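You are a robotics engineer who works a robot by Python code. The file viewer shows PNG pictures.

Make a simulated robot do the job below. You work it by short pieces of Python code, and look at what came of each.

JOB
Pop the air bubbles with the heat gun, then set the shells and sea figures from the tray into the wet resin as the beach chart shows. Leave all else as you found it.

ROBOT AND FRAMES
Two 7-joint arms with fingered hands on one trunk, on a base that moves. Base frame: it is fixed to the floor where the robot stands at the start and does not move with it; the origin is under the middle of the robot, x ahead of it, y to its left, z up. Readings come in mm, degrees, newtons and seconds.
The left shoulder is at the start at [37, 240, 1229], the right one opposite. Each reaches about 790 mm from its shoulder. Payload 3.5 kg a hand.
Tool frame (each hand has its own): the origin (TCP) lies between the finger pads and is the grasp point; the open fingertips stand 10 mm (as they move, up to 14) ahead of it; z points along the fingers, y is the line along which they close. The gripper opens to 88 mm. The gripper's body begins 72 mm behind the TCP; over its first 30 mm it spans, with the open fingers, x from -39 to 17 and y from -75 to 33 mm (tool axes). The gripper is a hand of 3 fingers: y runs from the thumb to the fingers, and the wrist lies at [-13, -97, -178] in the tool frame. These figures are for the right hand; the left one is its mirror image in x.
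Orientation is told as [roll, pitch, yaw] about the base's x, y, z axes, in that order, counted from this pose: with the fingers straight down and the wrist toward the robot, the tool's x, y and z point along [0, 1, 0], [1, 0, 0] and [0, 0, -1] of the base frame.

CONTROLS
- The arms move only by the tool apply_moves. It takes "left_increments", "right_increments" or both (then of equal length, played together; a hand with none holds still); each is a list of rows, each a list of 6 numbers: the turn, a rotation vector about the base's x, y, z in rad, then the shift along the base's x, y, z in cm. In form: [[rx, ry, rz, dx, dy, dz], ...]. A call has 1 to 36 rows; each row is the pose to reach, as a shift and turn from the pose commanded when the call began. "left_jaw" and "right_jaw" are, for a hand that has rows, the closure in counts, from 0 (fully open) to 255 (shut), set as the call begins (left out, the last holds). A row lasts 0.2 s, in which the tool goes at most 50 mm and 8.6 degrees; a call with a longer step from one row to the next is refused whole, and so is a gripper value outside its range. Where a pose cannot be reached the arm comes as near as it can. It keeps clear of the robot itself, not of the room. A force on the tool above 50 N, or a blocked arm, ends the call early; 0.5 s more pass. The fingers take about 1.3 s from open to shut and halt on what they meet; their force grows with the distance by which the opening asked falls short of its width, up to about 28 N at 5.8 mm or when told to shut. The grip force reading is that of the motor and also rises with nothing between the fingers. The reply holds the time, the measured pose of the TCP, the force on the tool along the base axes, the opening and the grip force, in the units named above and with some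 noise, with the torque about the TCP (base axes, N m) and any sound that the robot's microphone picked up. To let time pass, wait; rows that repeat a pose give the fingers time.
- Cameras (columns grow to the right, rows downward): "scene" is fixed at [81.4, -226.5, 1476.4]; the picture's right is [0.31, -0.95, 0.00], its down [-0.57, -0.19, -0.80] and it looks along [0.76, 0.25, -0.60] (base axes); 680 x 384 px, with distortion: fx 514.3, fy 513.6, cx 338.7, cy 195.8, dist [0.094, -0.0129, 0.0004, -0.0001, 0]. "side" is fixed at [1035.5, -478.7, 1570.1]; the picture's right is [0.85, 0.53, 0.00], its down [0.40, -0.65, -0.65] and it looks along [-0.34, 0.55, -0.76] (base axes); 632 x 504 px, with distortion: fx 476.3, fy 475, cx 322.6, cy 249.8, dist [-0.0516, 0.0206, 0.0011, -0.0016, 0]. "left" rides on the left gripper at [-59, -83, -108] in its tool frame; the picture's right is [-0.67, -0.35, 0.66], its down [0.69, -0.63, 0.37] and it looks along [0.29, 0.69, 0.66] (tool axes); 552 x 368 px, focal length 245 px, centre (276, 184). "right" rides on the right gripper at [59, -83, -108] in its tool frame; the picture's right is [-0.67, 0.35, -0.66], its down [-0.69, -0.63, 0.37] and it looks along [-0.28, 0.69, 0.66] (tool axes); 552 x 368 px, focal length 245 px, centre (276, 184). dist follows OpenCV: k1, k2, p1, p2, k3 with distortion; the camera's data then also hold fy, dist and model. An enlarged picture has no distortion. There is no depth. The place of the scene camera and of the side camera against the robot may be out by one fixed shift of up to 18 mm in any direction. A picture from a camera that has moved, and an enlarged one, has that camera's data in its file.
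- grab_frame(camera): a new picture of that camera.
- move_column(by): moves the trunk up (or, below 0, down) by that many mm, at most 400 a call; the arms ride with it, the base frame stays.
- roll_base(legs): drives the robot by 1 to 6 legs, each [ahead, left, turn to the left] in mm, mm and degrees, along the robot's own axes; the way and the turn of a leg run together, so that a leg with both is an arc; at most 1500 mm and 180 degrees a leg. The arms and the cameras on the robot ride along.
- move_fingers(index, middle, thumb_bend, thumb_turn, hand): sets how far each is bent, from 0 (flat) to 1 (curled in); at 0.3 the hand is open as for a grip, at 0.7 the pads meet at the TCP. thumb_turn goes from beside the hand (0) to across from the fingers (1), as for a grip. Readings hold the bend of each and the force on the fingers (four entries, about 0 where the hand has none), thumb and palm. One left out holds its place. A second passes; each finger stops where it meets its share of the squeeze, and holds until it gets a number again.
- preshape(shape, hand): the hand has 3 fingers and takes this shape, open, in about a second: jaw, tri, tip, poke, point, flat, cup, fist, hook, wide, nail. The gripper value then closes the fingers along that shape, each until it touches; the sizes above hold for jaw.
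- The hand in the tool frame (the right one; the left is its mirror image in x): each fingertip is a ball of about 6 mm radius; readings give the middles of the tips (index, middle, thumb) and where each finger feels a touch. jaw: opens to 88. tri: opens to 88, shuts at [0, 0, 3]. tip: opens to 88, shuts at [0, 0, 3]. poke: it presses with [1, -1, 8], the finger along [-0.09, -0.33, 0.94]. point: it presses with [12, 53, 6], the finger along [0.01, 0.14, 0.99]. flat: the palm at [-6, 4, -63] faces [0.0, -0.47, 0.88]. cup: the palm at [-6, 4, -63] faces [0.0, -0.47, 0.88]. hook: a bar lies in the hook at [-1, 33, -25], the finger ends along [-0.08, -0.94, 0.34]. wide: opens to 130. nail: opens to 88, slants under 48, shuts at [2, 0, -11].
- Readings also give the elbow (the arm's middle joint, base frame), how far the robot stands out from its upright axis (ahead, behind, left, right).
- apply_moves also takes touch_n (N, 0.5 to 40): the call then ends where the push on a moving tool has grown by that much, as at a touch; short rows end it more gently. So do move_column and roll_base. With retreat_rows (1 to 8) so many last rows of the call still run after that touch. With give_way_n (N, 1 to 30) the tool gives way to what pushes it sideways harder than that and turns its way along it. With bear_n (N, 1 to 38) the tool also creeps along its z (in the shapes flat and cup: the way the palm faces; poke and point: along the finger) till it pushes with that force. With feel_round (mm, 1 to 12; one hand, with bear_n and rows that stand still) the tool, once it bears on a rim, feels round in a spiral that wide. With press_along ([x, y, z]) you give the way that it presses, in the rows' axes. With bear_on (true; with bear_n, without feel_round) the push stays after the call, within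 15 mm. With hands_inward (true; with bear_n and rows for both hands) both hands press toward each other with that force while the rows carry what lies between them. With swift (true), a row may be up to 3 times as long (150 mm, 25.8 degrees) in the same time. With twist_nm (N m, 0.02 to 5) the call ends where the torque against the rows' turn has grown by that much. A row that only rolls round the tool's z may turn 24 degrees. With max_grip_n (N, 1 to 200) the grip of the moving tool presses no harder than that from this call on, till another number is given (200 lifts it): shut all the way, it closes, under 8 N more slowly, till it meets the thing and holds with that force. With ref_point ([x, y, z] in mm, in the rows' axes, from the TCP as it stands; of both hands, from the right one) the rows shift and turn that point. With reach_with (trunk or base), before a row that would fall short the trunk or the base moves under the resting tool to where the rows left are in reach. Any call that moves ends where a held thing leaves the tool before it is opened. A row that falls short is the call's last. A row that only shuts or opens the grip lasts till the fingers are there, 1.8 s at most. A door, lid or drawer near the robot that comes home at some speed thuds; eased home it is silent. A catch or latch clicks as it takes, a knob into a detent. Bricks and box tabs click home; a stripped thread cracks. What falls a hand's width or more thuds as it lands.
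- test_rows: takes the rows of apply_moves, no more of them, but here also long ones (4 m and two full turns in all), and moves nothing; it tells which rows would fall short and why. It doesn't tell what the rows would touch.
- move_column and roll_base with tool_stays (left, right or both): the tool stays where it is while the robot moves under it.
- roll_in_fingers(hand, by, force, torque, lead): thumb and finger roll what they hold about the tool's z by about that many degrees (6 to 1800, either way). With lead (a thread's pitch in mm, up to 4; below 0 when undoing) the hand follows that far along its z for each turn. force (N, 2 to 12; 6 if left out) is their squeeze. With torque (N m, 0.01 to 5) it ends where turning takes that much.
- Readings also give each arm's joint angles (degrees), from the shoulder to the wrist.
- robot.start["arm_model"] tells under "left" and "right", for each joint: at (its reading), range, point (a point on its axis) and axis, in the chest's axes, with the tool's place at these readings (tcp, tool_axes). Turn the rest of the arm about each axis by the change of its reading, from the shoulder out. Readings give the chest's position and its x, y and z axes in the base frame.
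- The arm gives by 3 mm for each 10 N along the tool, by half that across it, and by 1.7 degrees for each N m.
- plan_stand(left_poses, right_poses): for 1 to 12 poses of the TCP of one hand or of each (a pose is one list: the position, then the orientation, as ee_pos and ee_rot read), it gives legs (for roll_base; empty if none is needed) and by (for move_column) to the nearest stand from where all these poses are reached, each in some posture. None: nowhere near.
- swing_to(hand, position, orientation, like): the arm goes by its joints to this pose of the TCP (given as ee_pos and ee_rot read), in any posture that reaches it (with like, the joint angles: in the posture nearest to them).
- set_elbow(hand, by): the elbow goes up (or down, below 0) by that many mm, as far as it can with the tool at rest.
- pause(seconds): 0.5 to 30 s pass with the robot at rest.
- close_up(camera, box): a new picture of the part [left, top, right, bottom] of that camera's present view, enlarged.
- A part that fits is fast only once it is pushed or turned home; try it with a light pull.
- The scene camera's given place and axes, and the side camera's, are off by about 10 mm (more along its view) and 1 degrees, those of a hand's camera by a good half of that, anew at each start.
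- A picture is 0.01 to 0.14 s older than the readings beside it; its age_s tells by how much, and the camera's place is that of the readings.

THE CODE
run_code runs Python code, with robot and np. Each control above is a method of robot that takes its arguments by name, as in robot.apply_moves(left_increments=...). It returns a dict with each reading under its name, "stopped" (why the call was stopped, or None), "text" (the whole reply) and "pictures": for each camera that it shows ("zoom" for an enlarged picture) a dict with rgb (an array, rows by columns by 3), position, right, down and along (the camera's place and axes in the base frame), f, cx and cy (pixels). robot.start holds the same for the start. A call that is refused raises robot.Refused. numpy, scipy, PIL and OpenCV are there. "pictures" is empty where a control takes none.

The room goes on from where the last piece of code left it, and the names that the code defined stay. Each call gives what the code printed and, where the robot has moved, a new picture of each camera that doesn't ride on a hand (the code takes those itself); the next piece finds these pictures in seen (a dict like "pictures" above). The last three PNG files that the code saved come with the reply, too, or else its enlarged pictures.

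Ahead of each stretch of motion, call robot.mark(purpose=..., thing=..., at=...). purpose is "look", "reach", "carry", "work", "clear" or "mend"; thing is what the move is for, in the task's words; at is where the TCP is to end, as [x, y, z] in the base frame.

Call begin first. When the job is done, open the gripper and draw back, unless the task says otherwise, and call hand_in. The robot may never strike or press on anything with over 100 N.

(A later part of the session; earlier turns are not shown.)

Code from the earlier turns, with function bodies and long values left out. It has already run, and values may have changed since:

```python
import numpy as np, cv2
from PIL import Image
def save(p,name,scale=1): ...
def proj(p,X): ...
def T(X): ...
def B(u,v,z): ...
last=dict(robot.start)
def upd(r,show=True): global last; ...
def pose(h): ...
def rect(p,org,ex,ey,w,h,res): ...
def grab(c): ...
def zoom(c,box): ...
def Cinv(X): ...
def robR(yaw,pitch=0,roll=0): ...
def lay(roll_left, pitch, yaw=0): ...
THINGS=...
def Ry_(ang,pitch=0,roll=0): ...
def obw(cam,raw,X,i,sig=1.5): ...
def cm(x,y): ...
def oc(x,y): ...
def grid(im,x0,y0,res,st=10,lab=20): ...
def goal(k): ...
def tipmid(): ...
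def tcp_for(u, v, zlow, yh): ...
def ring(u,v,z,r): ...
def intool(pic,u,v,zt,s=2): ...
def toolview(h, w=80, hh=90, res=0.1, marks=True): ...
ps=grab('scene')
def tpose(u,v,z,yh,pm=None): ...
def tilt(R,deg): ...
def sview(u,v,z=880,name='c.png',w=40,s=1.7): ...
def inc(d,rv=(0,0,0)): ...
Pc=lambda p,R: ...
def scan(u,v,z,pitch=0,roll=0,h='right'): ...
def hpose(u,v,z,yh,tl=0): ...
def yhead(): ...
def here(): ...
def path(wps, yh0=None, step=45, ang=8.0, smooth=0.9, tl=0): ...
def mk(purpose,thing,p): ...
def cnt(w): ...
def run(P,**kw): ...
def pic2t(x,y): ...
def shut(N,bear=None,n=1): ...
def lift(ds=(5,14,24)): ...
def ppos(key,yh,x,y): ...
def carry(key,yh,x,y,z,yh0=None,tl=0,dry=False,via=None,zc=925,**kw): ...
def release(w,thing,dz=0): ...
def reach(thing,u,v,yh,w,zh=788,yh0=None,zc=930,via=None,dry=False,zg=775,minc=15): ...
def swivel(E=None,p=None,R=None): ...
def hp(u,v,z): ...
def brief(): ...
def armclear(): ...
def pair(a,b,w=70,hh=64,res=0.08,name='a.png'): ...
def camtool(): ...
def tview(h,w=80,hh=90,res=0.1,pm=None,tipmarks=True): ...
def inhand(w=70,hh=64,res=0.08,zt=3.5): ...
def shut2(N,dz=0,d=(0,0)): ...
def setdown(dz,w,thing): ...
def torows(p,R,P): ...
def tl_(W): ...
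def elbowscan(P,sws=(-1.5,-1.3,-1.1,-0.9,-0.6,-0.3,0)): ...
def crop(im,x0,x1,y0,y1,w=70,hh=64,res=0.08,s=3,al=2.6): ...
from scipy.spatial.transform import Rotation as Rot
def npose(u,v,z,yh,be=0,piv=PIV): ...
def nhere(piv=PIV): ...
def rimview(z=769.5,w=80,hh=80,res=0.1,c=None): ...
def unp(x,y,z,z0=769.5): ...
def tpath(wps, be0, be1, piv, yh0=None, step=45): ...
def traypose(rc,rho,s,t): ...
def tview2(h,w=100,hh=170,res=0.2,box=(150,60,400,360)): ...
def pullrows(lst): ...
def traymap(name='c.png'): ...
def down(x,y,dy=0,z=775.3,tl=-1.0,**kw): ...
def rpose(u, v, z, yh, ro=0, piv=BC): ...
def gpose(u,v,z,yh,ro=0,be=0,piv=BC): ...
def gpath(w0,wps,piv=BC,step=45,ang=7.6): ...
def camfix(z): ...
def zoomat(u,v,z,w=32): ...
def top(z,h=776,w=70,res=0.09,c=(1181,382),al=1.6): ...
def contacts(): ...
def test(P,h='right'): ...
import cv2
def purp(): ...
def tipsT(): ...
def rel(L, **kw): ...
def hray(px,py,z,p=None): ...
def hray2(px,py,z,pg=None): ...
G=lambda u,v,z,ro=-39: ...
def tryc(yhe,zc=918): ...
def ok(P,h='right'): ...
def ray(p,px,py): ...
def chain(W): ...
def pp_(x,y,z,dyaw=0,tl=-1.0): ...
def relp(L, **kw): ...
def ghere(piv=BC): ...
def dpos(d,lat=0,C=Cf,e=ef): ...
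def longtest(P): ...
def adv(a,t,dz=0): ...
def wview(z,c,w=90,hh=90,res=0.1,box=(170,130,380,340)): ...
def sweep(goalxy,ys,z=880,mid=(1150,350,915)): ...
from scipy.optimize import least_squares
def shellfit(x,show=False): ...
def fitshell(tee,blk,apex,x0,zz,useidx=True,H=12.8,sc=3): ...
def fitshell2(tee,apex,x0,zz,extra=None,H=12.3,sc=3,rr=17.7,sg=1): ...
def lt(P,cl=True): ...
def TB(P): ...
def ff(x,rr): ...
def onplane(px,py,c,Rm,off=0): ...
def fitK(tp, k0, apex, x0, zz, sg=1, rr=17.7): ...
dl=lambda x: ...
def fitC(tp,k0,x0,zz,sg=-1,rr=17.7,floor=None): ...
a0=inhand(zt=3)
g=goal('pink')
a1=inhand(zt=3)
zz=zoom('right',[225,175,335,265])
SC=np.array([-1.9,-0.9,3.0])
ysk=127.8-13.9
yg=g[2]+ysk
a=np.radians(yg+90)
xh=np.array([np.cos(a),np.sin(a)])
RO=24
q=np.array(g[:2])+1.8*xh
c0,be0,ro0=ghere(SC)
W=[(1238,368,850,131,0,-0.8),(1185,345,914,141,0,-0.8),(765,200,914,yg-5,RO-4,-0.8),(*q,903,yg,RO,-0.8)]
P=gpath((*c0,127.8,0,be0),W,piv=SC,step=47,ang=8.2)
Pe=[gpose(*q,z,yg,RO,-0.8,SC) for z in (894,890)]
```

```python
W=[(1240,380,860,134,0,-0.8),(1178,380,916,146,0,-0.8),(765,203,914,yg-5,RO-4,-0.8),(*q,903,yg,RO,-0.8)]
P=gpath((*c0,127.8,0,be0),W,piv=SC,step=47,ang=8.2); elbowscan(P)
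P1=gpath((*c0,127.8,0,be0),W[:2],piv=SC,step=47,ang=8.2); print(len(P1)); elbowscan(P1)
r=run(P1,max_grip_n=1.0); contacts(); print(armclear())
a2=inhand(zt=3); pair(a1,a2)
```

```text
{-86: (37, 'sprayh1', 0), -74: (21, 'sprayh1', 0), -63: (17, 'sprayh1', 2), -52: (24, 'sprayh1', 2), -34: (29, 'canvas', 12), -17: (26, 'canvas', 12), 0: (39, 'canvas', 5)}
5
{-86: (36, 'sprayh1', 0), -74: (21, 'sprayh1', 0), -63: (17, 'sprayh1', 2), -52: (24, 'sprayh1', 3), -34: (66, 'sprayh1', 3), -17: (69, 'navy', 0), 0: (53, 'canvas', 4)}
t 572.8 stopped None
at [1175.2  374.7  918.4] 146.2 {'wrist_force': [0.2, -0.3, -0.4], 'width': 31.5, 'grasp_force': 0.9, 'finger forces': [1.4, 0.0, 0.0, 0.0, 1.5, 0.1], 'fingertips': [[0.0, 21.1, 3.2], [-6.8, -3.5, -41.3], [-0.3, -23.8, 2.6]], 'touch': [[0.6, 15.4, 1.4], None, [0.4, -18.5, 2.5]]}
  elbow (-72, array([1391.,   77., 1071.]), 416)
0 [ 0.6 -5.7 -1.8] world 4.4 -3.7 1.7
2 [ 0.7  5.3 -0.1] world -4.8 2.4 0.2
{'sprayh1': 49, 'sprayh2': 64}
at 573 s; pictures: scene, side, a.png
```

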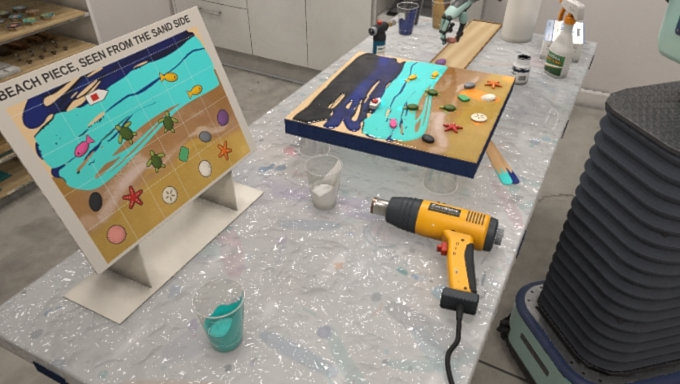

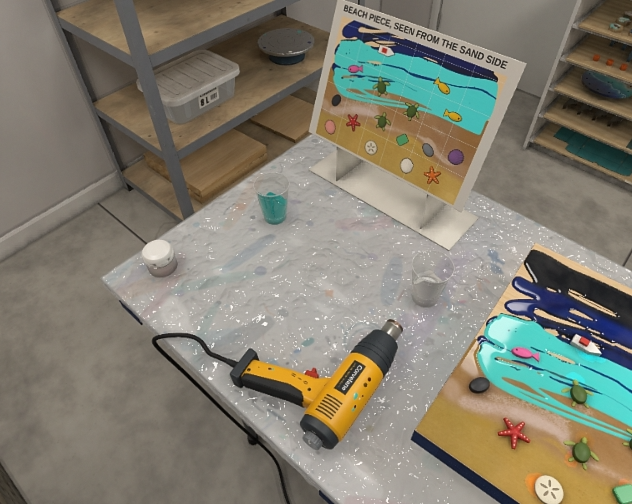

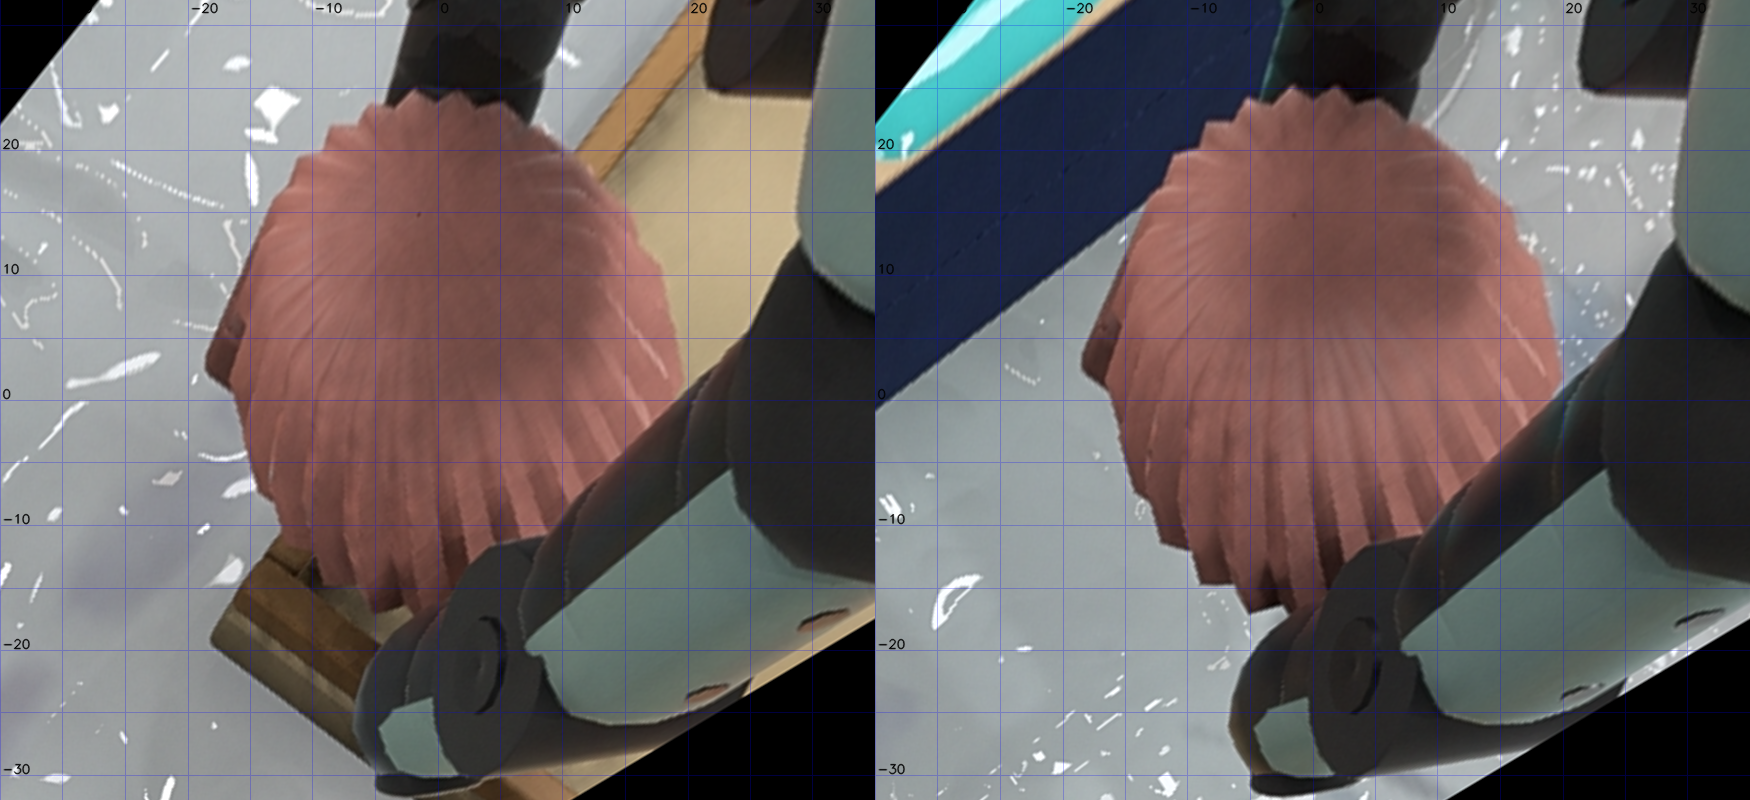

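```python
def shf(A,Bm,x,y,h=45):
    X=int((x+35)/0.08); Y=int((32-y)/0.08)
    f=lambda im:(im[...,0].astype('f4')-im[...,1].astype('f4'))/(im.sum(2).astype('f4')+30)
    a=np.clip(f(A),0.04,0.10)[Y-h:Y+h,X-h:X+h]; b=np.clip(f(Bm),0.04,0.10)[Y-h-14:Y+h+14,X-h-14:X+h+14]
    m=cv2.matchTemplate(b,a,cv2.TM_CCOEFF_NORMED); j,i=np.unravel_index(m.argmax(),m.shape)
    def sub(l,c,r_): return 0.5*(l-r_)/(l-2*c+r_)
    return np.round([(i-14+sub(m[j,i-1],m[j,i],m[j,i+1]))*0.08,-(j-14+sub(m[j-1,i],m[j,i],m[j+1,i]))*0.08,m.max()],2)
for nm,x,y in [('top',0,23.5),('topleft',-8,21),('hinge',-17.5,3),('thumbside',-8,-14)]:
    print(nm,shf(a0,a1,x,y),shf(a1,a2,x,y))
c0,be0,ro0=ghere(SC)
W=[(765,203,914,yg-5,RO-4,-0.8),(*q,903,yg,RO,-0.8)]
P=gpath((*c0,yhead(),0,be0),W,piv=SC,step=48,ang=8.4); print(len(P)); lt(P); elbowscan(P)
```

```text
top [0.39 0.19 0.99] [0.3  0.33 0.86]
topleft [ 0.35 -0.03  1.  ] [-0.09  0.44  0.98]
hinge [ 0.1  -0.14  1.  ] [0.13 0.09 1.  ]
thumbside [ 0.33 -0.56  0.51] [0.25 0.25 0.57]
13
every row is in reach
right {'wrist': (149, 'canvas', 12), 'flange': (104, 'canvas', 12), 'cam': (91, 'canvas', 12), 'knuckles': (72, 'canvas', 12), 'forearm(low elbow)': (33, 'sprayh1', 0), 'elbow(low)': (21, 'sprayh1', 0)}
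{-86: (80, 'sprayh1', 0), -74: (44, 'sprayh1', 0), -63: (22, 'sprayh1', 0), -52: (27, 'sprayh1', 0), -34: (29, 'canvas', 9), -17: (25, 'canvas', 9), 0: (39, 'canvas', 2)}
at 573 s; pictures: scene, side
```

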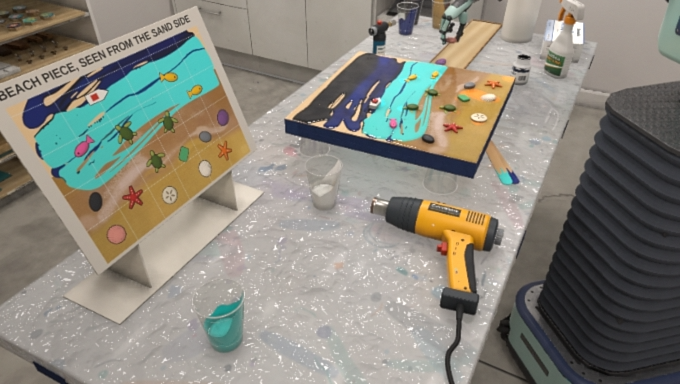

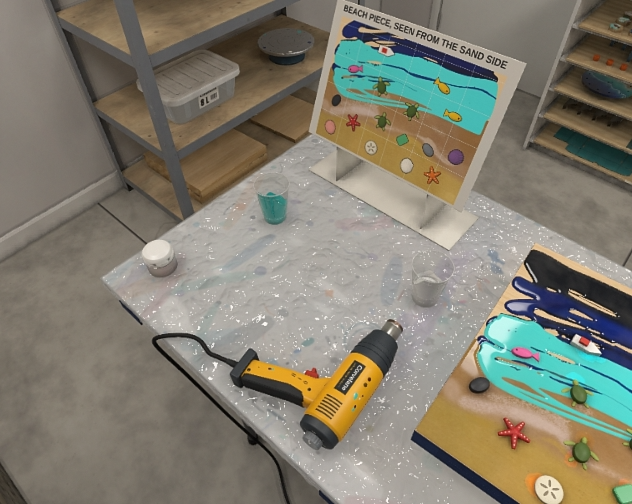

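```python
zz2=zoom('right',[225,150,375,290]); save(zz2,'b.png',2)
p_,R_=pose('right')
def tray_(px,py,x,z_):
    d=np.array(z_['along'])+np.array(z_['right'])*(px/2-z_['cx'])/z_['f']+np.array(z_['down'])*(py/2-z_['cy'])/z_['f']
    o=R_.T@(np.array(z_['position'])-p_); d=R_.T@d; return (o+d*(x-o[0])/d[0]).round(1)
for t in last['right_fingertips']: print(proj(zz2,(p_+R_@np.array(t))[None])*2)
```

```text
[[465.75 285.74]]
[[773.25 367.68]]
[[325.24 599.03]]
at 573 s; pictures: b.png
```

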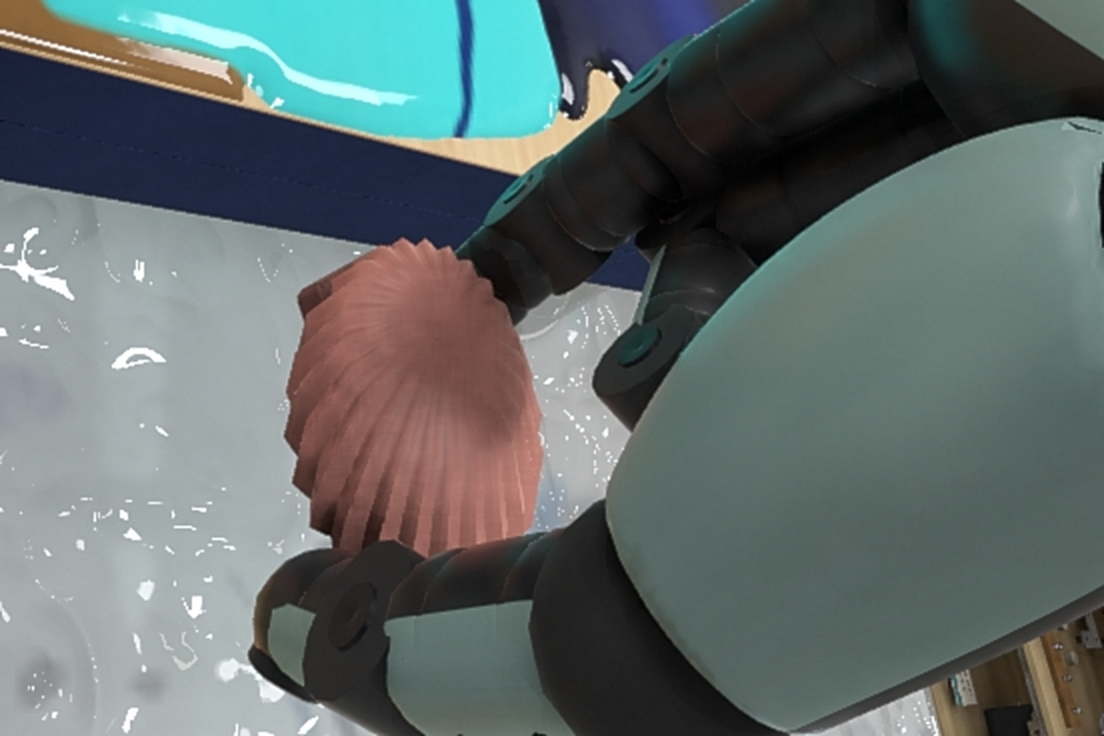

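```python
for x in (5,6.5,8,9.5): print(x,'DIP',tray_(517,189,x,zz2),'PIP',tray_(649,76,x+1.5,zz2),'thumb IP',tray_(351,617,x+1,zz2))
```

```text
5 DIP [ 5.  28.5 -7.1] PIP [  6.5  36.1 -26.6] thumb IP [  6.  -33.  -13.9]
6.5 DIP [ 6.5 25.3 -9.8] PIP [  8.   32.6 -28.8] thumb IP [  7.5 -34.5 -16.4]
8 DIP [  8.   22.1 -12.5] PIP [  9.5  29.1 -30.9] thumb IP [  9.  -35.9 -18.9]
9.5 DIP [  9.5  18.9 -15.1] PIP [ 11.   25.6 -33.1] thumb IP [ 10.5 -37.4 -21.4]
at 573 s; pictures: none, as the robot has not moved
```

```python
c=here(); uv=proj(ps,np.array([B(*c)]))[0]; zs=zoom('scene',[uv[0]-26,max(0,uv[1]-24),uv[0]+26,uv[1]+10])
im=rect(zs,p_+R_[:,1]*45-R_[:,2]*50,-R_[:,1],R_[:,2],90,70,0.1)
Image.fromarray(grid(im,-45,50,0.1,st=5,lab=10)).save('a.png')
```

```text
at 573 s; pictures: a.png
```

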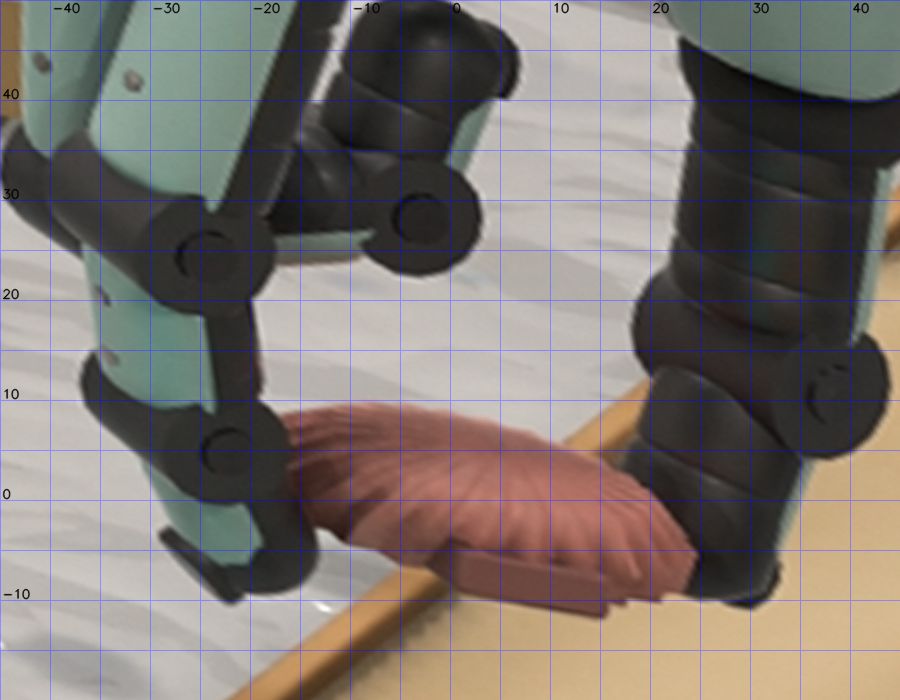

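```python
c0,be0,ro0=ghere(SC)
tgt=(1248.0,377.4)
P=gpath((*c0,yhead(),0,be0),[(1238,379,862,134,0,-1.2),(*tgt,790,128,0,-1.8)],piv=SC,step=49,ang=8.2)[:-1]+[gpose(*tgt,z,128,0,-1.8,SC) for z in (782,772.5,770.2)]
print([T(p+R@SC).round(0) for p,R in P])
mk('mend','pink shell',P[-1][0])
r=run(P); contacts(); print(tipsT(),ghere(SC))
a3=inhand(zt=3); pair(a2,a3)
```

```text
[array([1191.,  379.,  902.]), array([1220.,  379.,  874.]), array([1238.,  378.,  841.]), array([1246.,  378.,  802.]), array([1248.,  377.,  782.]), array([1248.,  377.,  772.]), array([1248.,  377.,  770.])]
t 574.2 stopped stopped in row 6 (right hand): the held thing left the tool; the commanded pose is now the measured one
at [1244.4  376.1  813.9] 129.8 {'wrist_force': [-0.1, -0.8, 0.4], 'width': 22.2, 'grasp_force': 0.0, 'finger forces': [0.0, 0.0, 0.1, 0.0, 0.0, 0.0], 'fingertips': [[0.1, 16.1, 2.7], [-7.7, -3.5, -40.1], [0.9, -17.2, 2.7]], 'touch': [[0.6, 15.4, 1.4], None, [0.4, -18.5, 2.5]]}
  elbow (-68, array([1385.,   32., 1012.]), 450)
0 [ 0.5 -0.7 -1.3] world 0.1 -0.9 1.3
2 [-0.5 -1.3 -0.2] world 1.2 -0.7 0.2
[array([1234. ,  391.6,  811.8]), array([1253.5,  380.6,  854. ]), array([1254.7,  365.5,  810.8])] (array([1246.42,  379.81,  810.97]), np.float64(-1.7), np.float64(0.1999119716665797))
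at 575 s; pictures: scene, side, a.png
```

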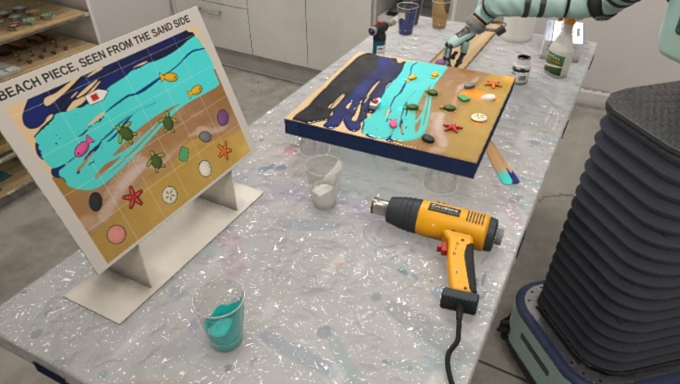

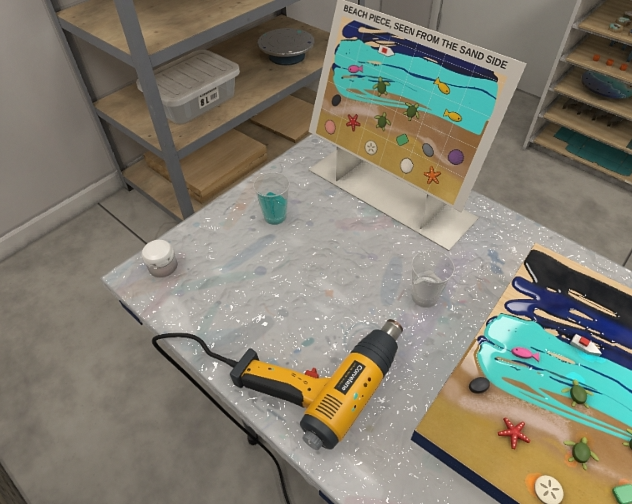

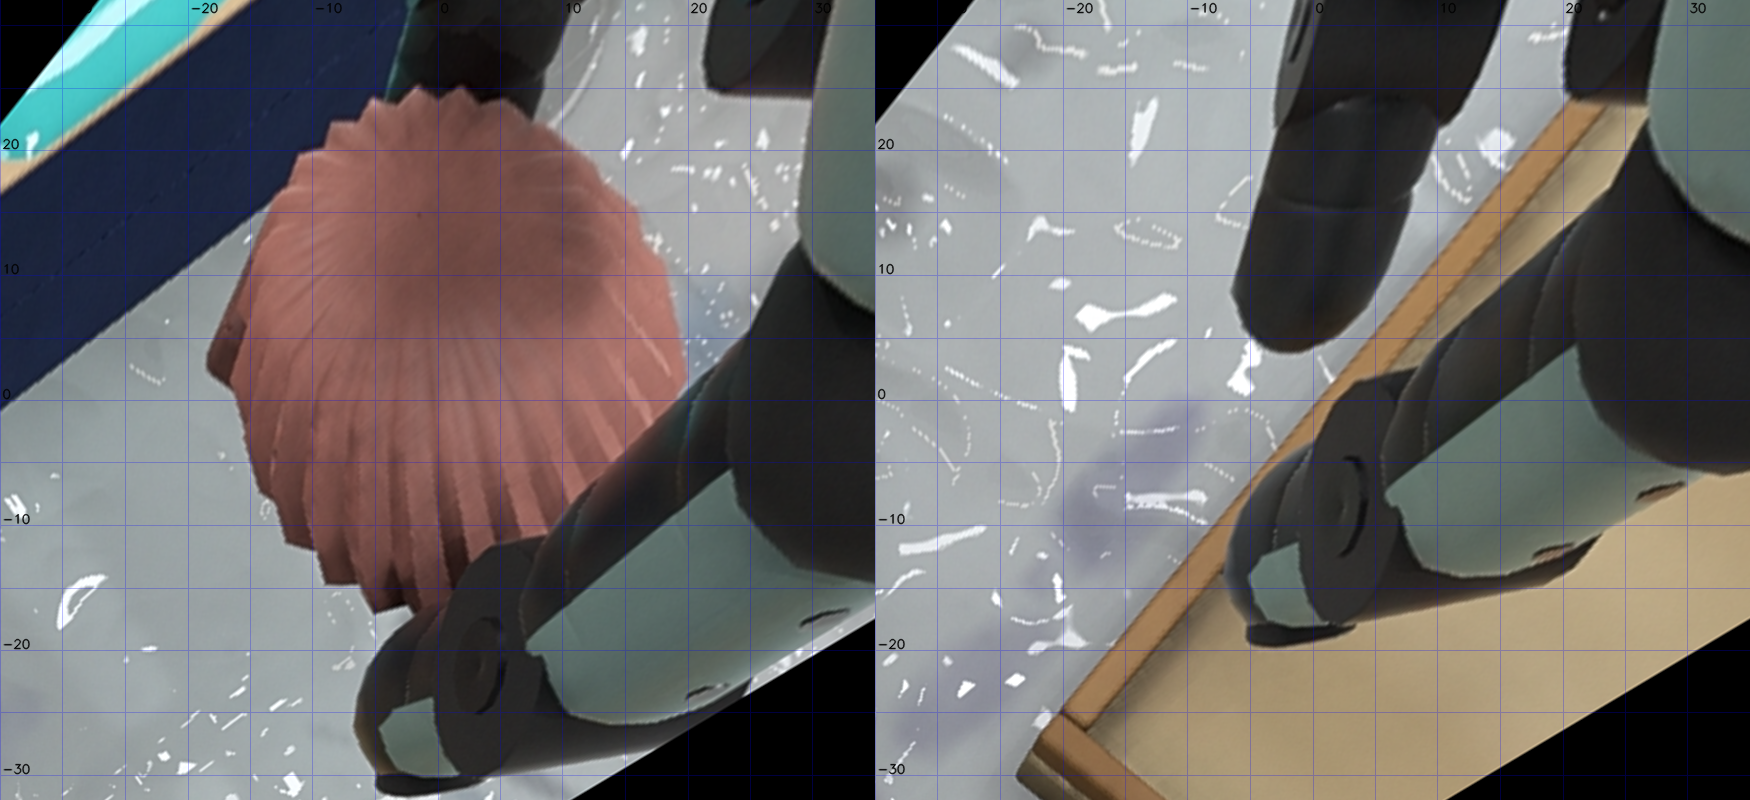

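```python
print(last['text'][-300:], last.get('heard'))
save(grab('right'),'a.png',2)
zs=zoom('scene',[400,0,560,110]); save(zs,'b.png',1.7)
```

```text
68.6, -641.7, 123.7]
stands out: [327.0, 316.0, 547.0, 676.0]
chest position: [1269.4, -639.1, 1179.3]
chest axes: [[-0.553, 0.8265, -0.1048], [-0.8312, -0.556, 0.0007], [-0.0577, 0.0875, 0.9945]]
stopped in row 6 (right hand): the held thing left the tool; the commanded pose is now the measured one thud
at 575 s; pictures: a.png, b.png
```

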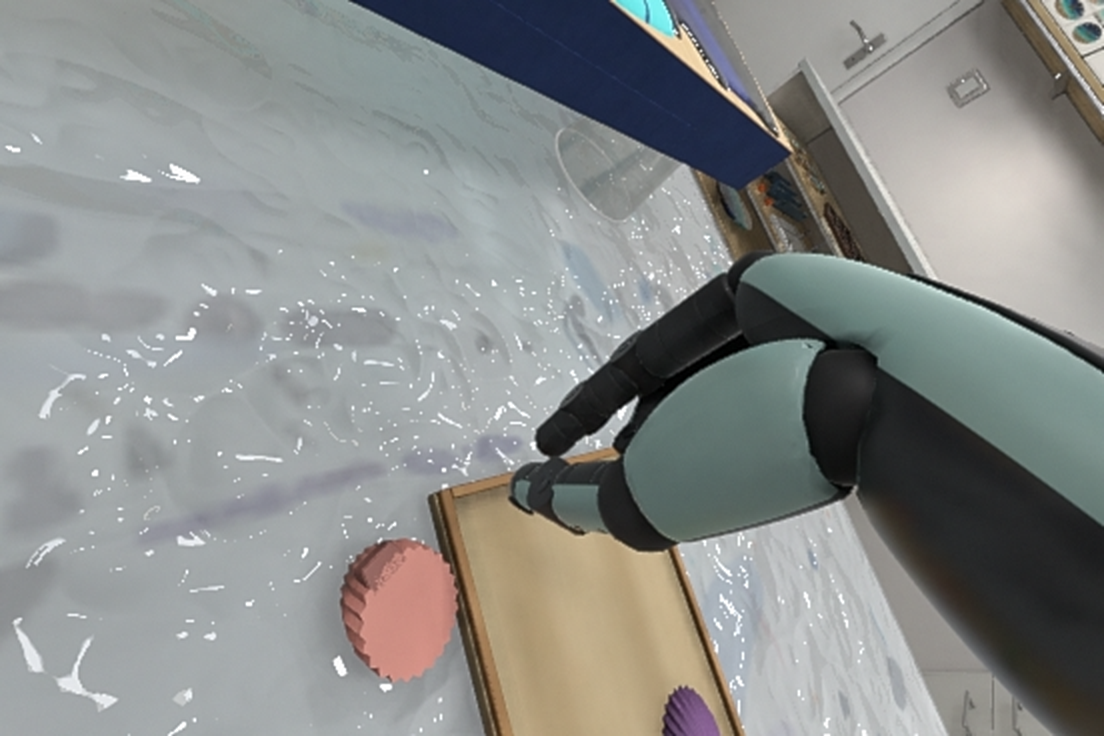

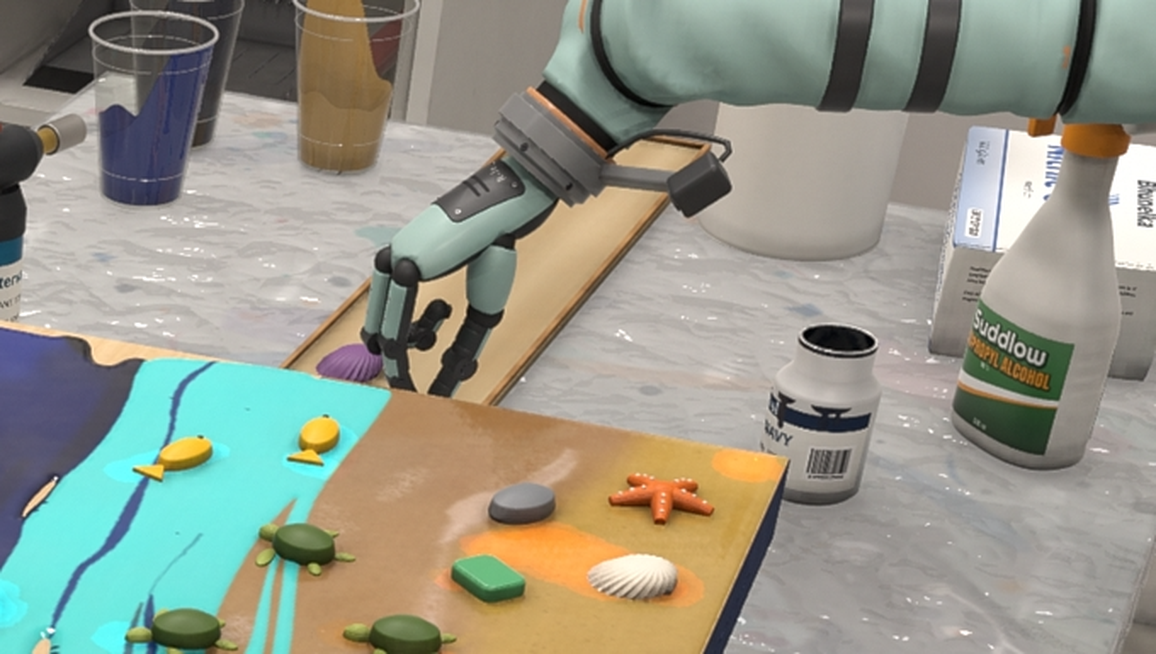

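```python
zz=zoom('right',[150,260,260,350]); save(zz,'b.png',2)
save(wview(770,(1275,350),w=100,hh=80,res=0.1,box=(130,215,300,368)),'a.png')
```

```text
camera [1254.7   275.08  911.87]
at 575 s; pictures: b.png, a.png
```

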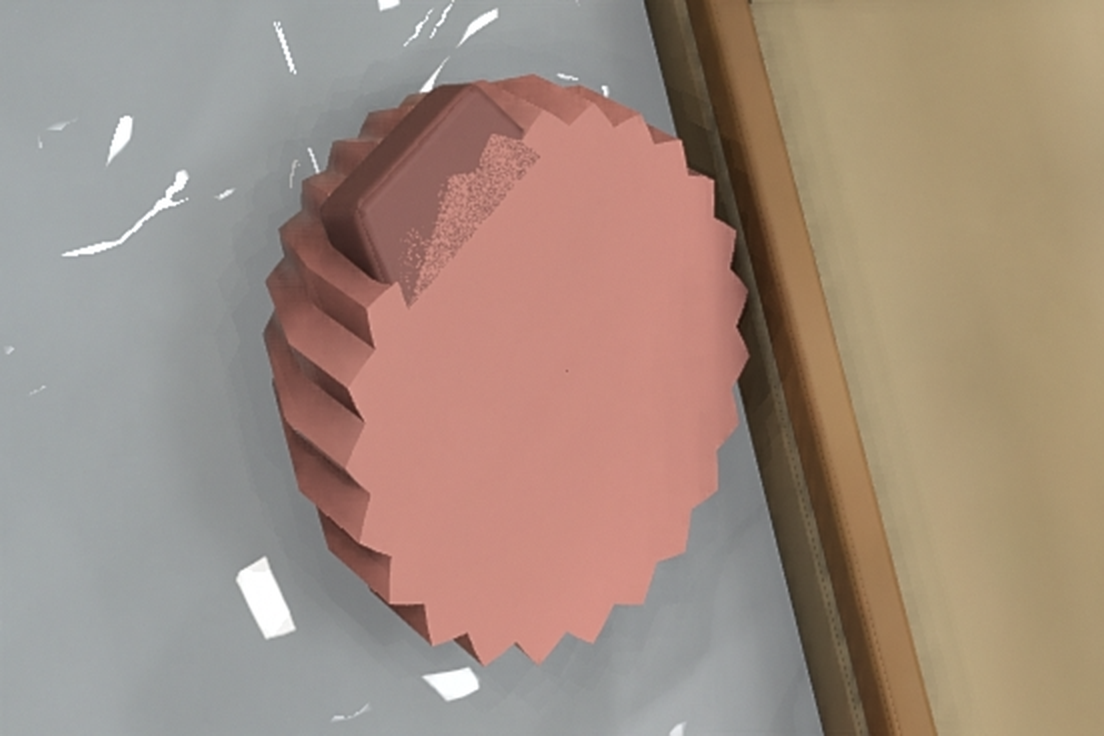

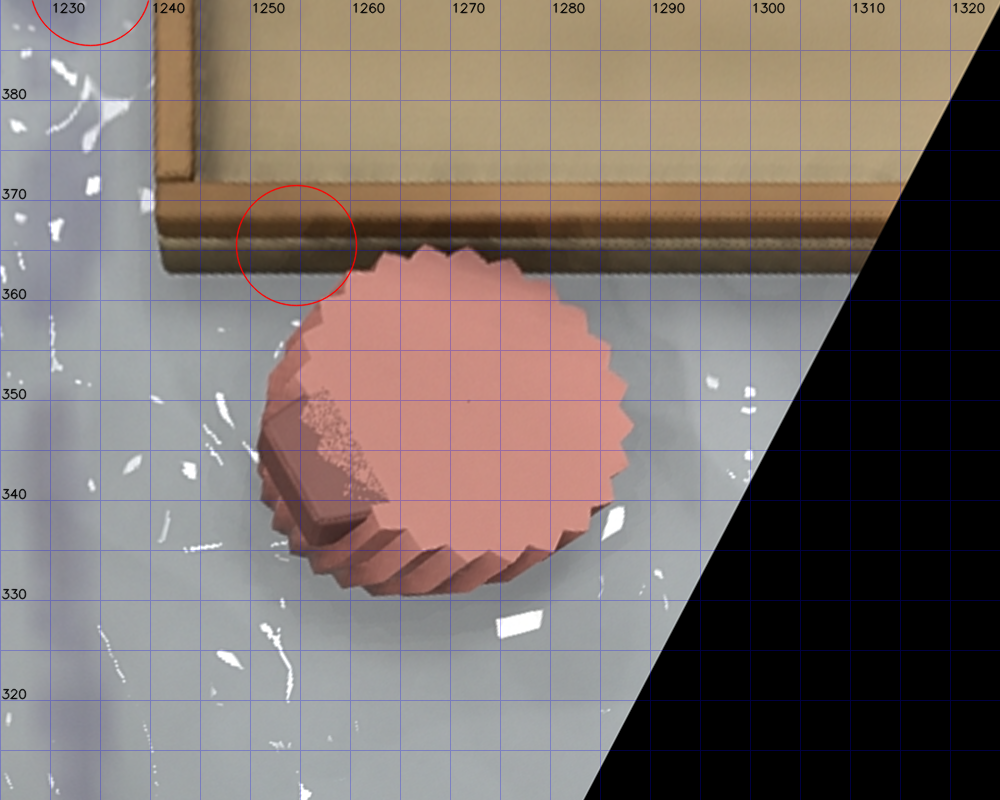

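```python
tp=np.array([(366,310),(348,387),(347,467),(362,541),(391,603),(432,645),(484,666),(539,665),(593,644),(643,603),(685,551),(718,489),(739,422),(749,355),(748,291),(736,232),(713,180),(681,141),(640,113),(592,102),(541,111)],float)/2
def ff(x,rr,sg):
    c=x[:3]; Rm=Rot.from_euler('ZYX',x[3:6],degrees=True).as_matrix()
    a=np.radians(15*(np.arange(21)-10)); m=np.c_[rr*np.cos(a),sg*rr*np.sin(a),0*a]
    return (proj(zz,TB(c+m@Rm.T))-tp).ravel()
for rr in (17.0,17.4,17.7):
    s=least_squares(ff,[1271,350,770,35,13,0],args=(rr,1)); print(rr,s.x.round(2),np.sqrt((s.fun**2).mean()).round(2))
cK=s.x[:3]; RK=Rot.from_euler('ZYX',s.x[3:6],degrees=True).as_matrix()
print('fan',(cK+17.7*RK[:,0]).round(1),'hinge',(cK-20.5*RK[:,0]).round(1),'sides',(cK+17.7*RK[:,1]).round(1),(cK-17.7*RK[:,1]).round(1), 'normal',RK[:,2])
for yh in (5,15,25,35):
    P=[gpose(1265,345,800,80),gpose(1265,345,790,yh),gpose(1265,345,766.5,yh)]
    print(yh); lt(P); elbowscan(P[-1:])
```

```text
17.0 [1271.3   347.49  774.8    27.47   13.48   -3.62] 0.43
17.4 [1271.69  349.19  771.57   27.47   13.48   -3.62] 0.43
17.7 [1271.99  350.47  769.16   27.47   13.48   -3.62] 0.43
fan [1287.3  358.4  765. ] hinge [1254.3  341.3  773.9] sides [1263.6  366.   768.1] [1280.4  334.9  770.2] normal [0.18 0.16 0.97]
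5
every row is in reach
right {'wrist': (45, 'canvas', 2), 'flange': (56, 'canvas', 2), 'cam': (50, 'canvas', 2), 'knuckles': (54, 'table', 2), 'forearm(low elbow)': (5, 'canvas', 2), 'elbow(low)': (45, 'canvas', 0)}
{-86: (49, 'sprayh1', 0), -74: (38, 'sprayh1', 0), -63: (49, 'sprayh1', 0), -52: (51, 'canvas', 0), -34: (51, 'canvas', 0), -17: (38, 'canvas', 0), 0: (13, 'canvas', 0)}
15
every row is in reach
right {'wrist': (48, 'canvas', 2), 'flange': (60, 'canvas', 2), 'cam': (42, 'canvas', 2), 'knuckles': (54, 'table', 2), 'forearm(low elbow)': (4, 'canvas', 2), 'elbow(low)': (45, 'canvas', 0)}
{-86: (39, 'sprayh1', 0), -74: (29, 'sprayh1', 0), -63: (43, 'sprayh1', 0), -52: (54, 'canvas', 0), -34: (54, 'canvas', 0), -17: (41, 'canvas', 0), 0: (15, 'canvas', 0)}
25
every row is in reach
right {'wrist': (52, 'canvas', 2), 'flange': (65, 'canvas', 2), 'cam': (36, 'canvas', 2), 'knuckles': (54, 'table', 2), 'forearm(low elbow)': (7, 'canvas', 2), 'elbow(low)': (45, 'canvas', 0)}
{-86: (30, 'sprayh1', 0), -74: (22, 'sprayh1', 0), -63: (40, 'sprayh1', 0), -52: (58, 'canvas', 0), -34: (58, 'canvas', 0), -17: (44, 'canvas', 0), 0: (20, 'canvas', 0)}
35
every row is in reach
right {'wrist': (59, 'canvas', 2), 'flange': (71, 'canvas', 2), 'cam': (34, 'canvas', 2), 'knuckles': (54, 'table', 2), 'forearm(low elbow)': (10, 'canvas', 2), 'elbow(low)': (45, 'canvas', 0)}
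{-86: (24, 'sprayh1', 0), -74: (19, 'sprayh1', 0), -63: (40, 'sprayh1', 0), -52: (65, 'canvas', 0), -34: (65, 'canvas', 0), -17: (51, 'canvas', 0), 0: (26, 'canvas', 0)}
at 575 s; pictures: scene, side
```

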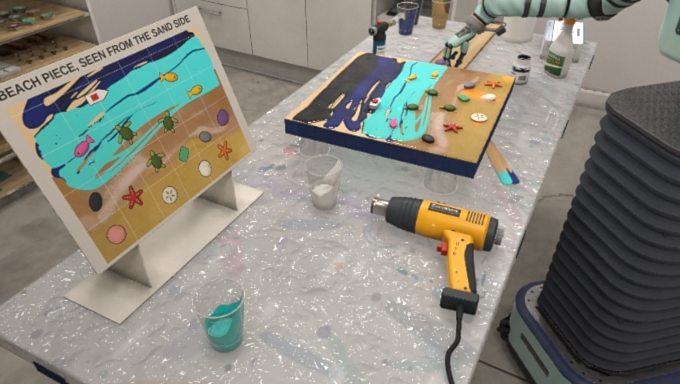

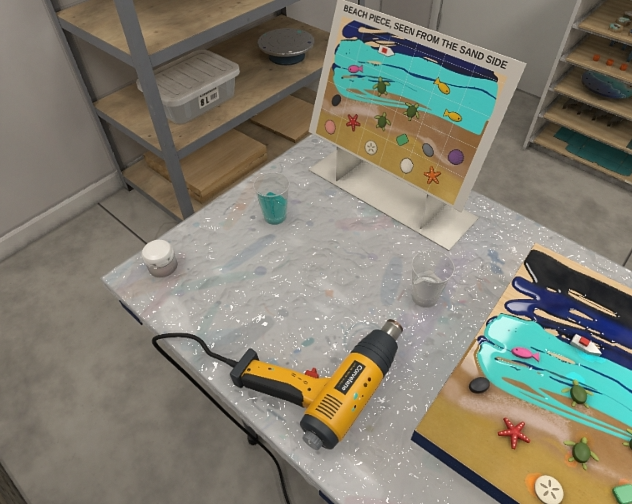

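```python
print(last['right_joint angles'], last["right joints allow a turn about the tool's z of"])
def tl2(P):
    p,R=pose('right'); rw=torows(p,R,P)
    t=robot.test_rows(right_increments=rw)['text']; print(t[:420].replace('\n',' | '))
gq=np.array(g[:2])
pre=[gpose(1265,345,800,70),gpose(1275,350,780,0),gpose(1275,350,770,0,0,15),gpose(1240,340,920,0,0,15)]
for yh in (-36,):
    print('short',yh); tl2(pre+[gpose(1000,260,930,-18,0,20),gpose(*gq,885,yh,0,20)])
for yh in (280,296,310,324):
    print('long',yh); tl2(pre+[gpose(1150,320,930,80,0,20),gpose(1000,260,930,160,0,20),gpose(850,220,930,240,0,20),gpose(*gq,885,yh,0,20),gpose(*(gq+40*np.array([np.cos(np.radians(yh)),np.sin(np.radians(yh))])),885,yh,0,20)])
for yh in (67,116,165):
    print('mid',yh); tl2(pre+[gpose(1000,260,930,yh/2,0,20),gpose(*gq,885,yh,0,20)])
```

```text
[-23.2, 49.2, 32.1, 91.4, 90.7, -62.7, -10.8] [190.0, -220.0]
short -36
right hand would fall short: row 5, 6 (row 5: the arm would meet the robot's body; short by 53.0 mm and 4.0 degrees; another posture of the arm reaches the last pose; with reach_with the robot looks for a place from which the rows are in reach) | right fingertips at the last pose, as now bent (base frame): [[1066.0, -169.0, 883.0], [1063.0, -177.0, 927.0], [1054.0, -158.0, 888.0]]
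long 280
right hand would fall short: row 6, 7, 8, 9 (row 6: the arm would meet the robot's body; short by 20.0 mm and 10.0 degrees; another posture of the arm reaches the last pose; with reach_with the robot looks for a place from which the rows are in reach) | right fingertips at the last pose, as now bent (base frame): [[1060.0, -212.0, 883.0], [1052.0, -216.0, 927.0], [1058.0, -196.0, 888.0]]
long 296
right hand would fall short: row 6, 7, 8, 9 (row 6: the arm would meet the robot's body; short by 20.0 mm and 10.0 degrees; another posture of the arm reaches the last pose; with reach_with the robot looks for a place from which the rows are in reach) | right fingertips at the last pose, as now bent (base frame): [[1073.0, -210.0, 883.0], [1066.0, -216.0, 927.0], [1068.0, -195.0, 888.0]]
long 310
right hand would fall short: row 6, 7, 8, 9 (row 6: the arm would meet the robot's body; short by 20.0 mm and 10.0 degrees; another posture of the arm reaches the last pose; with reach_with the robot looks for a place from which the rows are in reach) | right fingertips at the last pose, as now bent (base frame): [[1084.0, -205.0, 883.0], [1079.0, -212.0, 927.0], [1075.0, -192.0, 888.0]]
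long 324
right hand would fall short: row 6, 7, 8, 9 (row 6: the arm would meet the robot's body; short by 20.0 mm and 10.0 degrees; another posture of the arm reaches the last pose; with reach_with the robot looks for a place from which the rows are in reach) | right fingertips at the last pose, as now bent (base frame): [[1094.0, -198.0, 883.0], [1090.0, -206.0, 927.0], [1082.0, -187.0, 888.0]]
mid 67
right hand would fall short: row 5, 6 (row 5: the arm would meet the robot's body; short by 31.0 mm and 4.0 degrees; another posture of the arm reaches the last pose; with reach_with the robot looks for a place from which the rows are in reach) | right fingertips at the last pose, as now bent (base frame): [[1063.0, -155.0, 883.0], [1072.0, -156.0, 927.0], [1056.0, -169.0, 888.0]]
mid 116
right hand would fall short: row 5, 6 (row 5: the arm would meet the robot's body; short by 17.0 mm and 4.0 degrees; another posture of the arm reaches the last pose; with reach_with the robot looks for a place from which the rows are in reach) | right fingertips at the last pose, as now bent (base frame): [[1056.0, -154.0, 883.0], [1063.0, -148.0, 927.0], [1061.0, -169.0, 888.0]]
mid 165
right hand would fall short: row 5, 6 (row 5: the arm would meet the robot's body; short by 8.0 mm and 3.0 degrees; another posture of the arm reaches the last pose; with reach_with the robot looks for a place from which the rows are in reach) | right fingertips at the last pose, as now bent (base frame): [[1050.0, -159.0, 883.0], [1050.0, -151.0, 927.0], [1065.0, -165.0, 888.0]]
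at 575 s; pictures: scene, side
```

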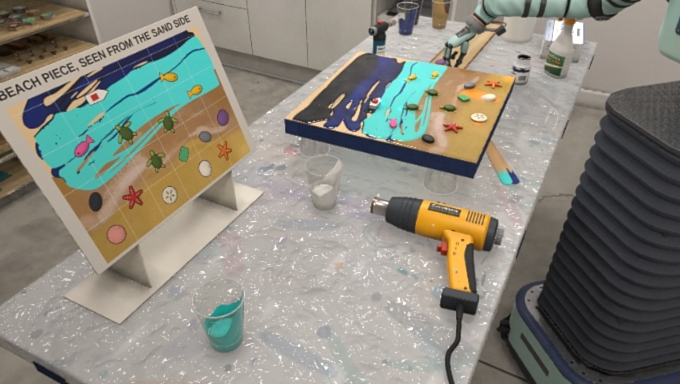

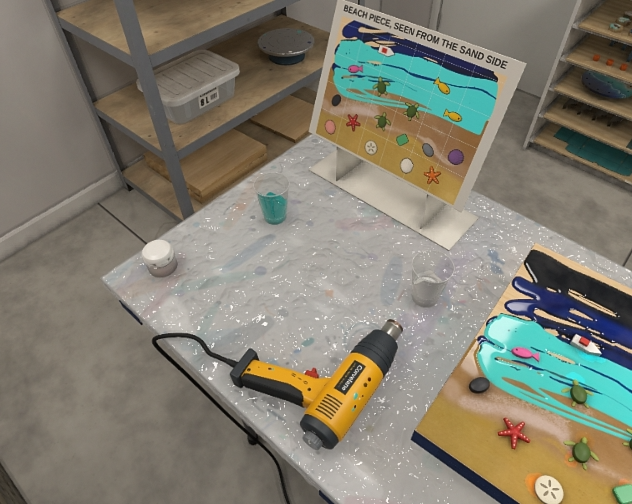

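```python
def ev(yh): return np.array([np.cos(np.radians(yh)),np.sin(np.radians(yh))])
for yh in (296,310,324):
    print('long',yh); tl2(pre[:3]+[gpose(1260,380,850,60,0,10),gpose(1240,400,900,140,0,10),gpose(1170,400,925,220,0,10),gpose(1000,350,925,260,0,15),gpose(850,270,925,290,0,20),gpose(*gq,885,yh,0,20),gpose(*(gq+40*ev(yh)),885,yh,0,20)])
for yh in (67,116):
    print('mid',yh); tl2(pre[:3]+[gpose(1230,400,920,30,0,5),gpose(1000,420,930,yh*0.8,0,5),gpose(850,330,930,yh,0,10),gpose(*gq,885,yh,0,20)])
print('short'); tl2(pre[:3]+[gpose(1230,400,920,0,0,5),gpose(1000,480,930,0,0,5),gpose(800,380,930,-10,0,10),gpose(*gq,885,-36,0,20)])
```

```text
long 296
every row is in reach | right fingertips at the last pose, as now bent (base frame): [[1073.0, -210.0, 883.0], [1066.0, -216.0, 927.0], [1068.0, -195.0, 888.0]]
long 310
every row is in reach | right fingertips at the last pose, as now bent (base frame): [[1084.0, -205.0, 883.0], [1079.0, -212.0, 927.0], [1075.0, -192.0, 888.0]]
long 324
every row is in reach | right fingertips at the last pose, as now bent (base frame): [[1094.0, -198.0, 883.0], [1090.0, -206.0, 927.0], [1082.0, -187.0, 888.0]]
mid 67
every row is in reach | right fingertips at the last pose, as now bent (base frame): [[1063.0, -155.0, 883.0], [1072.0, -156.0, 927.0], [1056.0, -169.0, 888.0]]
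mid 116
every row is in reach | right fingertips at the last pose, as now bent (base frame): [[1056.0, -154.0, 883.0], [1063.0, -148.0, 927.0], [1061.0, -169.0, 888.0]]
short
right hand would fall short: row 7 (row 7: the arm would meet the robot's body; short by 150.0 mm and 20.0 degrees; another posture of the arm reaches the last pose; with reach_with the robot looks for a place from which the rows are in reach) | right fingertips at the last pose, as now bent (base frame): [[1066.0, -169.0, 883.0], [1063.0, -177.0, 927.0], [1054.0, -158.0, 888.0]]
at 575 s; pictures: scene, side
```

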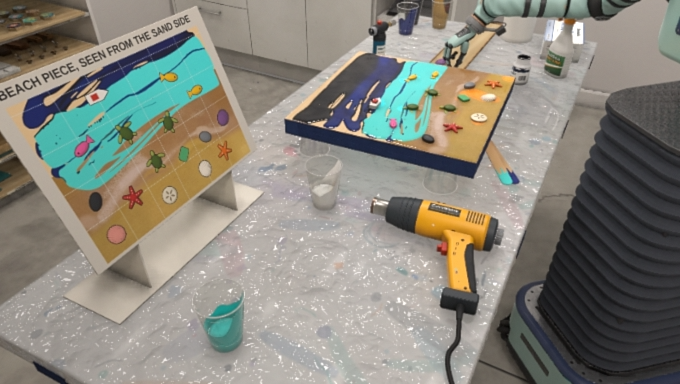

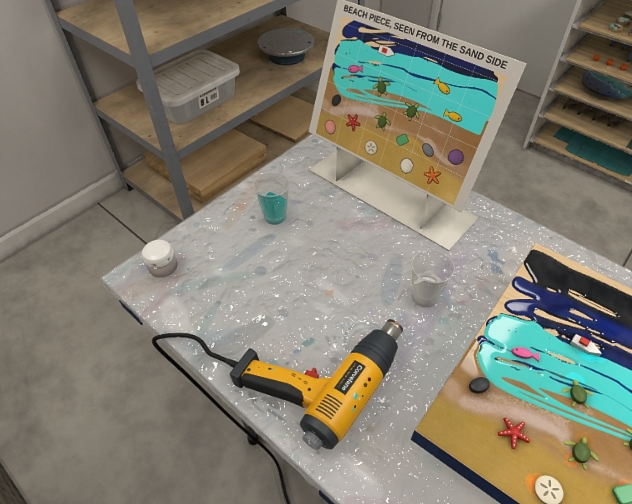

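```python
JP=np.array([-1.8,0,3.0]); yk=2; eK=ev(yk)
q=cK[:2]+(11.2-19.5)*eK+[0,-0.5]
mk('mend','pink shell',gpose(*(q+7.5*eK),767.3,yk,piv=JP)[0])
r=upd(robot.preshape(shape='jaw',hand='right')); brief()
c0,be0,ro0=ghere(JP)
P=gpath((*c0,yhead(),0,be0),[(1268,362,812,70,0,0),(q[0]+1,q[1]+1,797,8,0,0),(*q,784,yk,0,0)],piv=JP,ang=8.3)+[gpose(*q,781,yk,0,0,JP)]
print(len(P)); lt(P); elbowscan(P)
r=run(P,right_jaw=cnt(30),max_grip_n=20); print(tipsT(),ghere(JP),armclear())
save(wview(767,(1272,352),w=90,hh=70,res=0.1),'a.png')
zz=zoom('right',[215,170,335,270]); save(zz,'b.png',2)
```

```text
t 575.7 stopped None
at [1244.5  376.3  813.7] 129.8 {'wrist_force': [0.8, 0.2, 0.1], 'width': 80.4, 'grasp_force': 0.1, 'finger forces': [0.0, 0.0, 0.0, 0.0, 0.0, 0.0], 'fingertips': [[3.1, 46.4, 2.9], [-8.0, 44.6, 4.0], [-0.6, -47.4, 1.6]], 'touch': [[0.6, 15.4, 1.4], None, [0.4, -18.5, 2.5]]}
  elbow (-68, array([1385.,   32., 1012.]), 450)
18
every row is in reach
right {'wrist': (56, 'canvas', 17), 'flange': (58, 'canvas', 17), 'cam': (51, 'canvas', 12), 'knuckles': (68, 'table', 17), 'forearm(low elbow)': (10, 'canvas', 17), 'elbow(low)': (25, 'canvas', 1)}
{-86: (32, 'sprayh1', 10), -74: (17, 'sprayh1', 10), -63: (27, 'sprayh1', 0), -52: (46, 'sprayh1', 0), -34: (62, 'canvas', 17), -17: (43, 'canvas', 17), 0: (15, 'canvas', 17)}
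t 581.3 stopped None
at [1260.1  351.   785. ] 2.4 {'wrist_force': [0.3, 0.9, -0.3], 'width': 28.4, 'grasp_force': 0.1, 'finger forces': [0.1, 0.1, 0.0, 0.1, 0.1, 0.0], 'fingertips': [[4.6, 20.5, 3.1], [-9.0, 20.5, 4.5], [0.1, -21.9, 2.5]], 'touch': [[0.6, 15.4, 1.4], None, [0.4, -18.5, 2.5]]}
  elbow (-7, array([1169.,   55.,  898.]), 444)
[array([1282.8,  354.5,  781.8]), array([1283.4,  341. ,  780.4]), array([1240.7,  348.2,  782.6])] (array([1262.64,  347.27,  782.01]), np.float64(0.3), np.float64(-0.1999972584383506)) {'canvas': 25}
camera [1179.63  404.46  885.14]
at 581 s; pictures: scene, side, a.png, b.png
```

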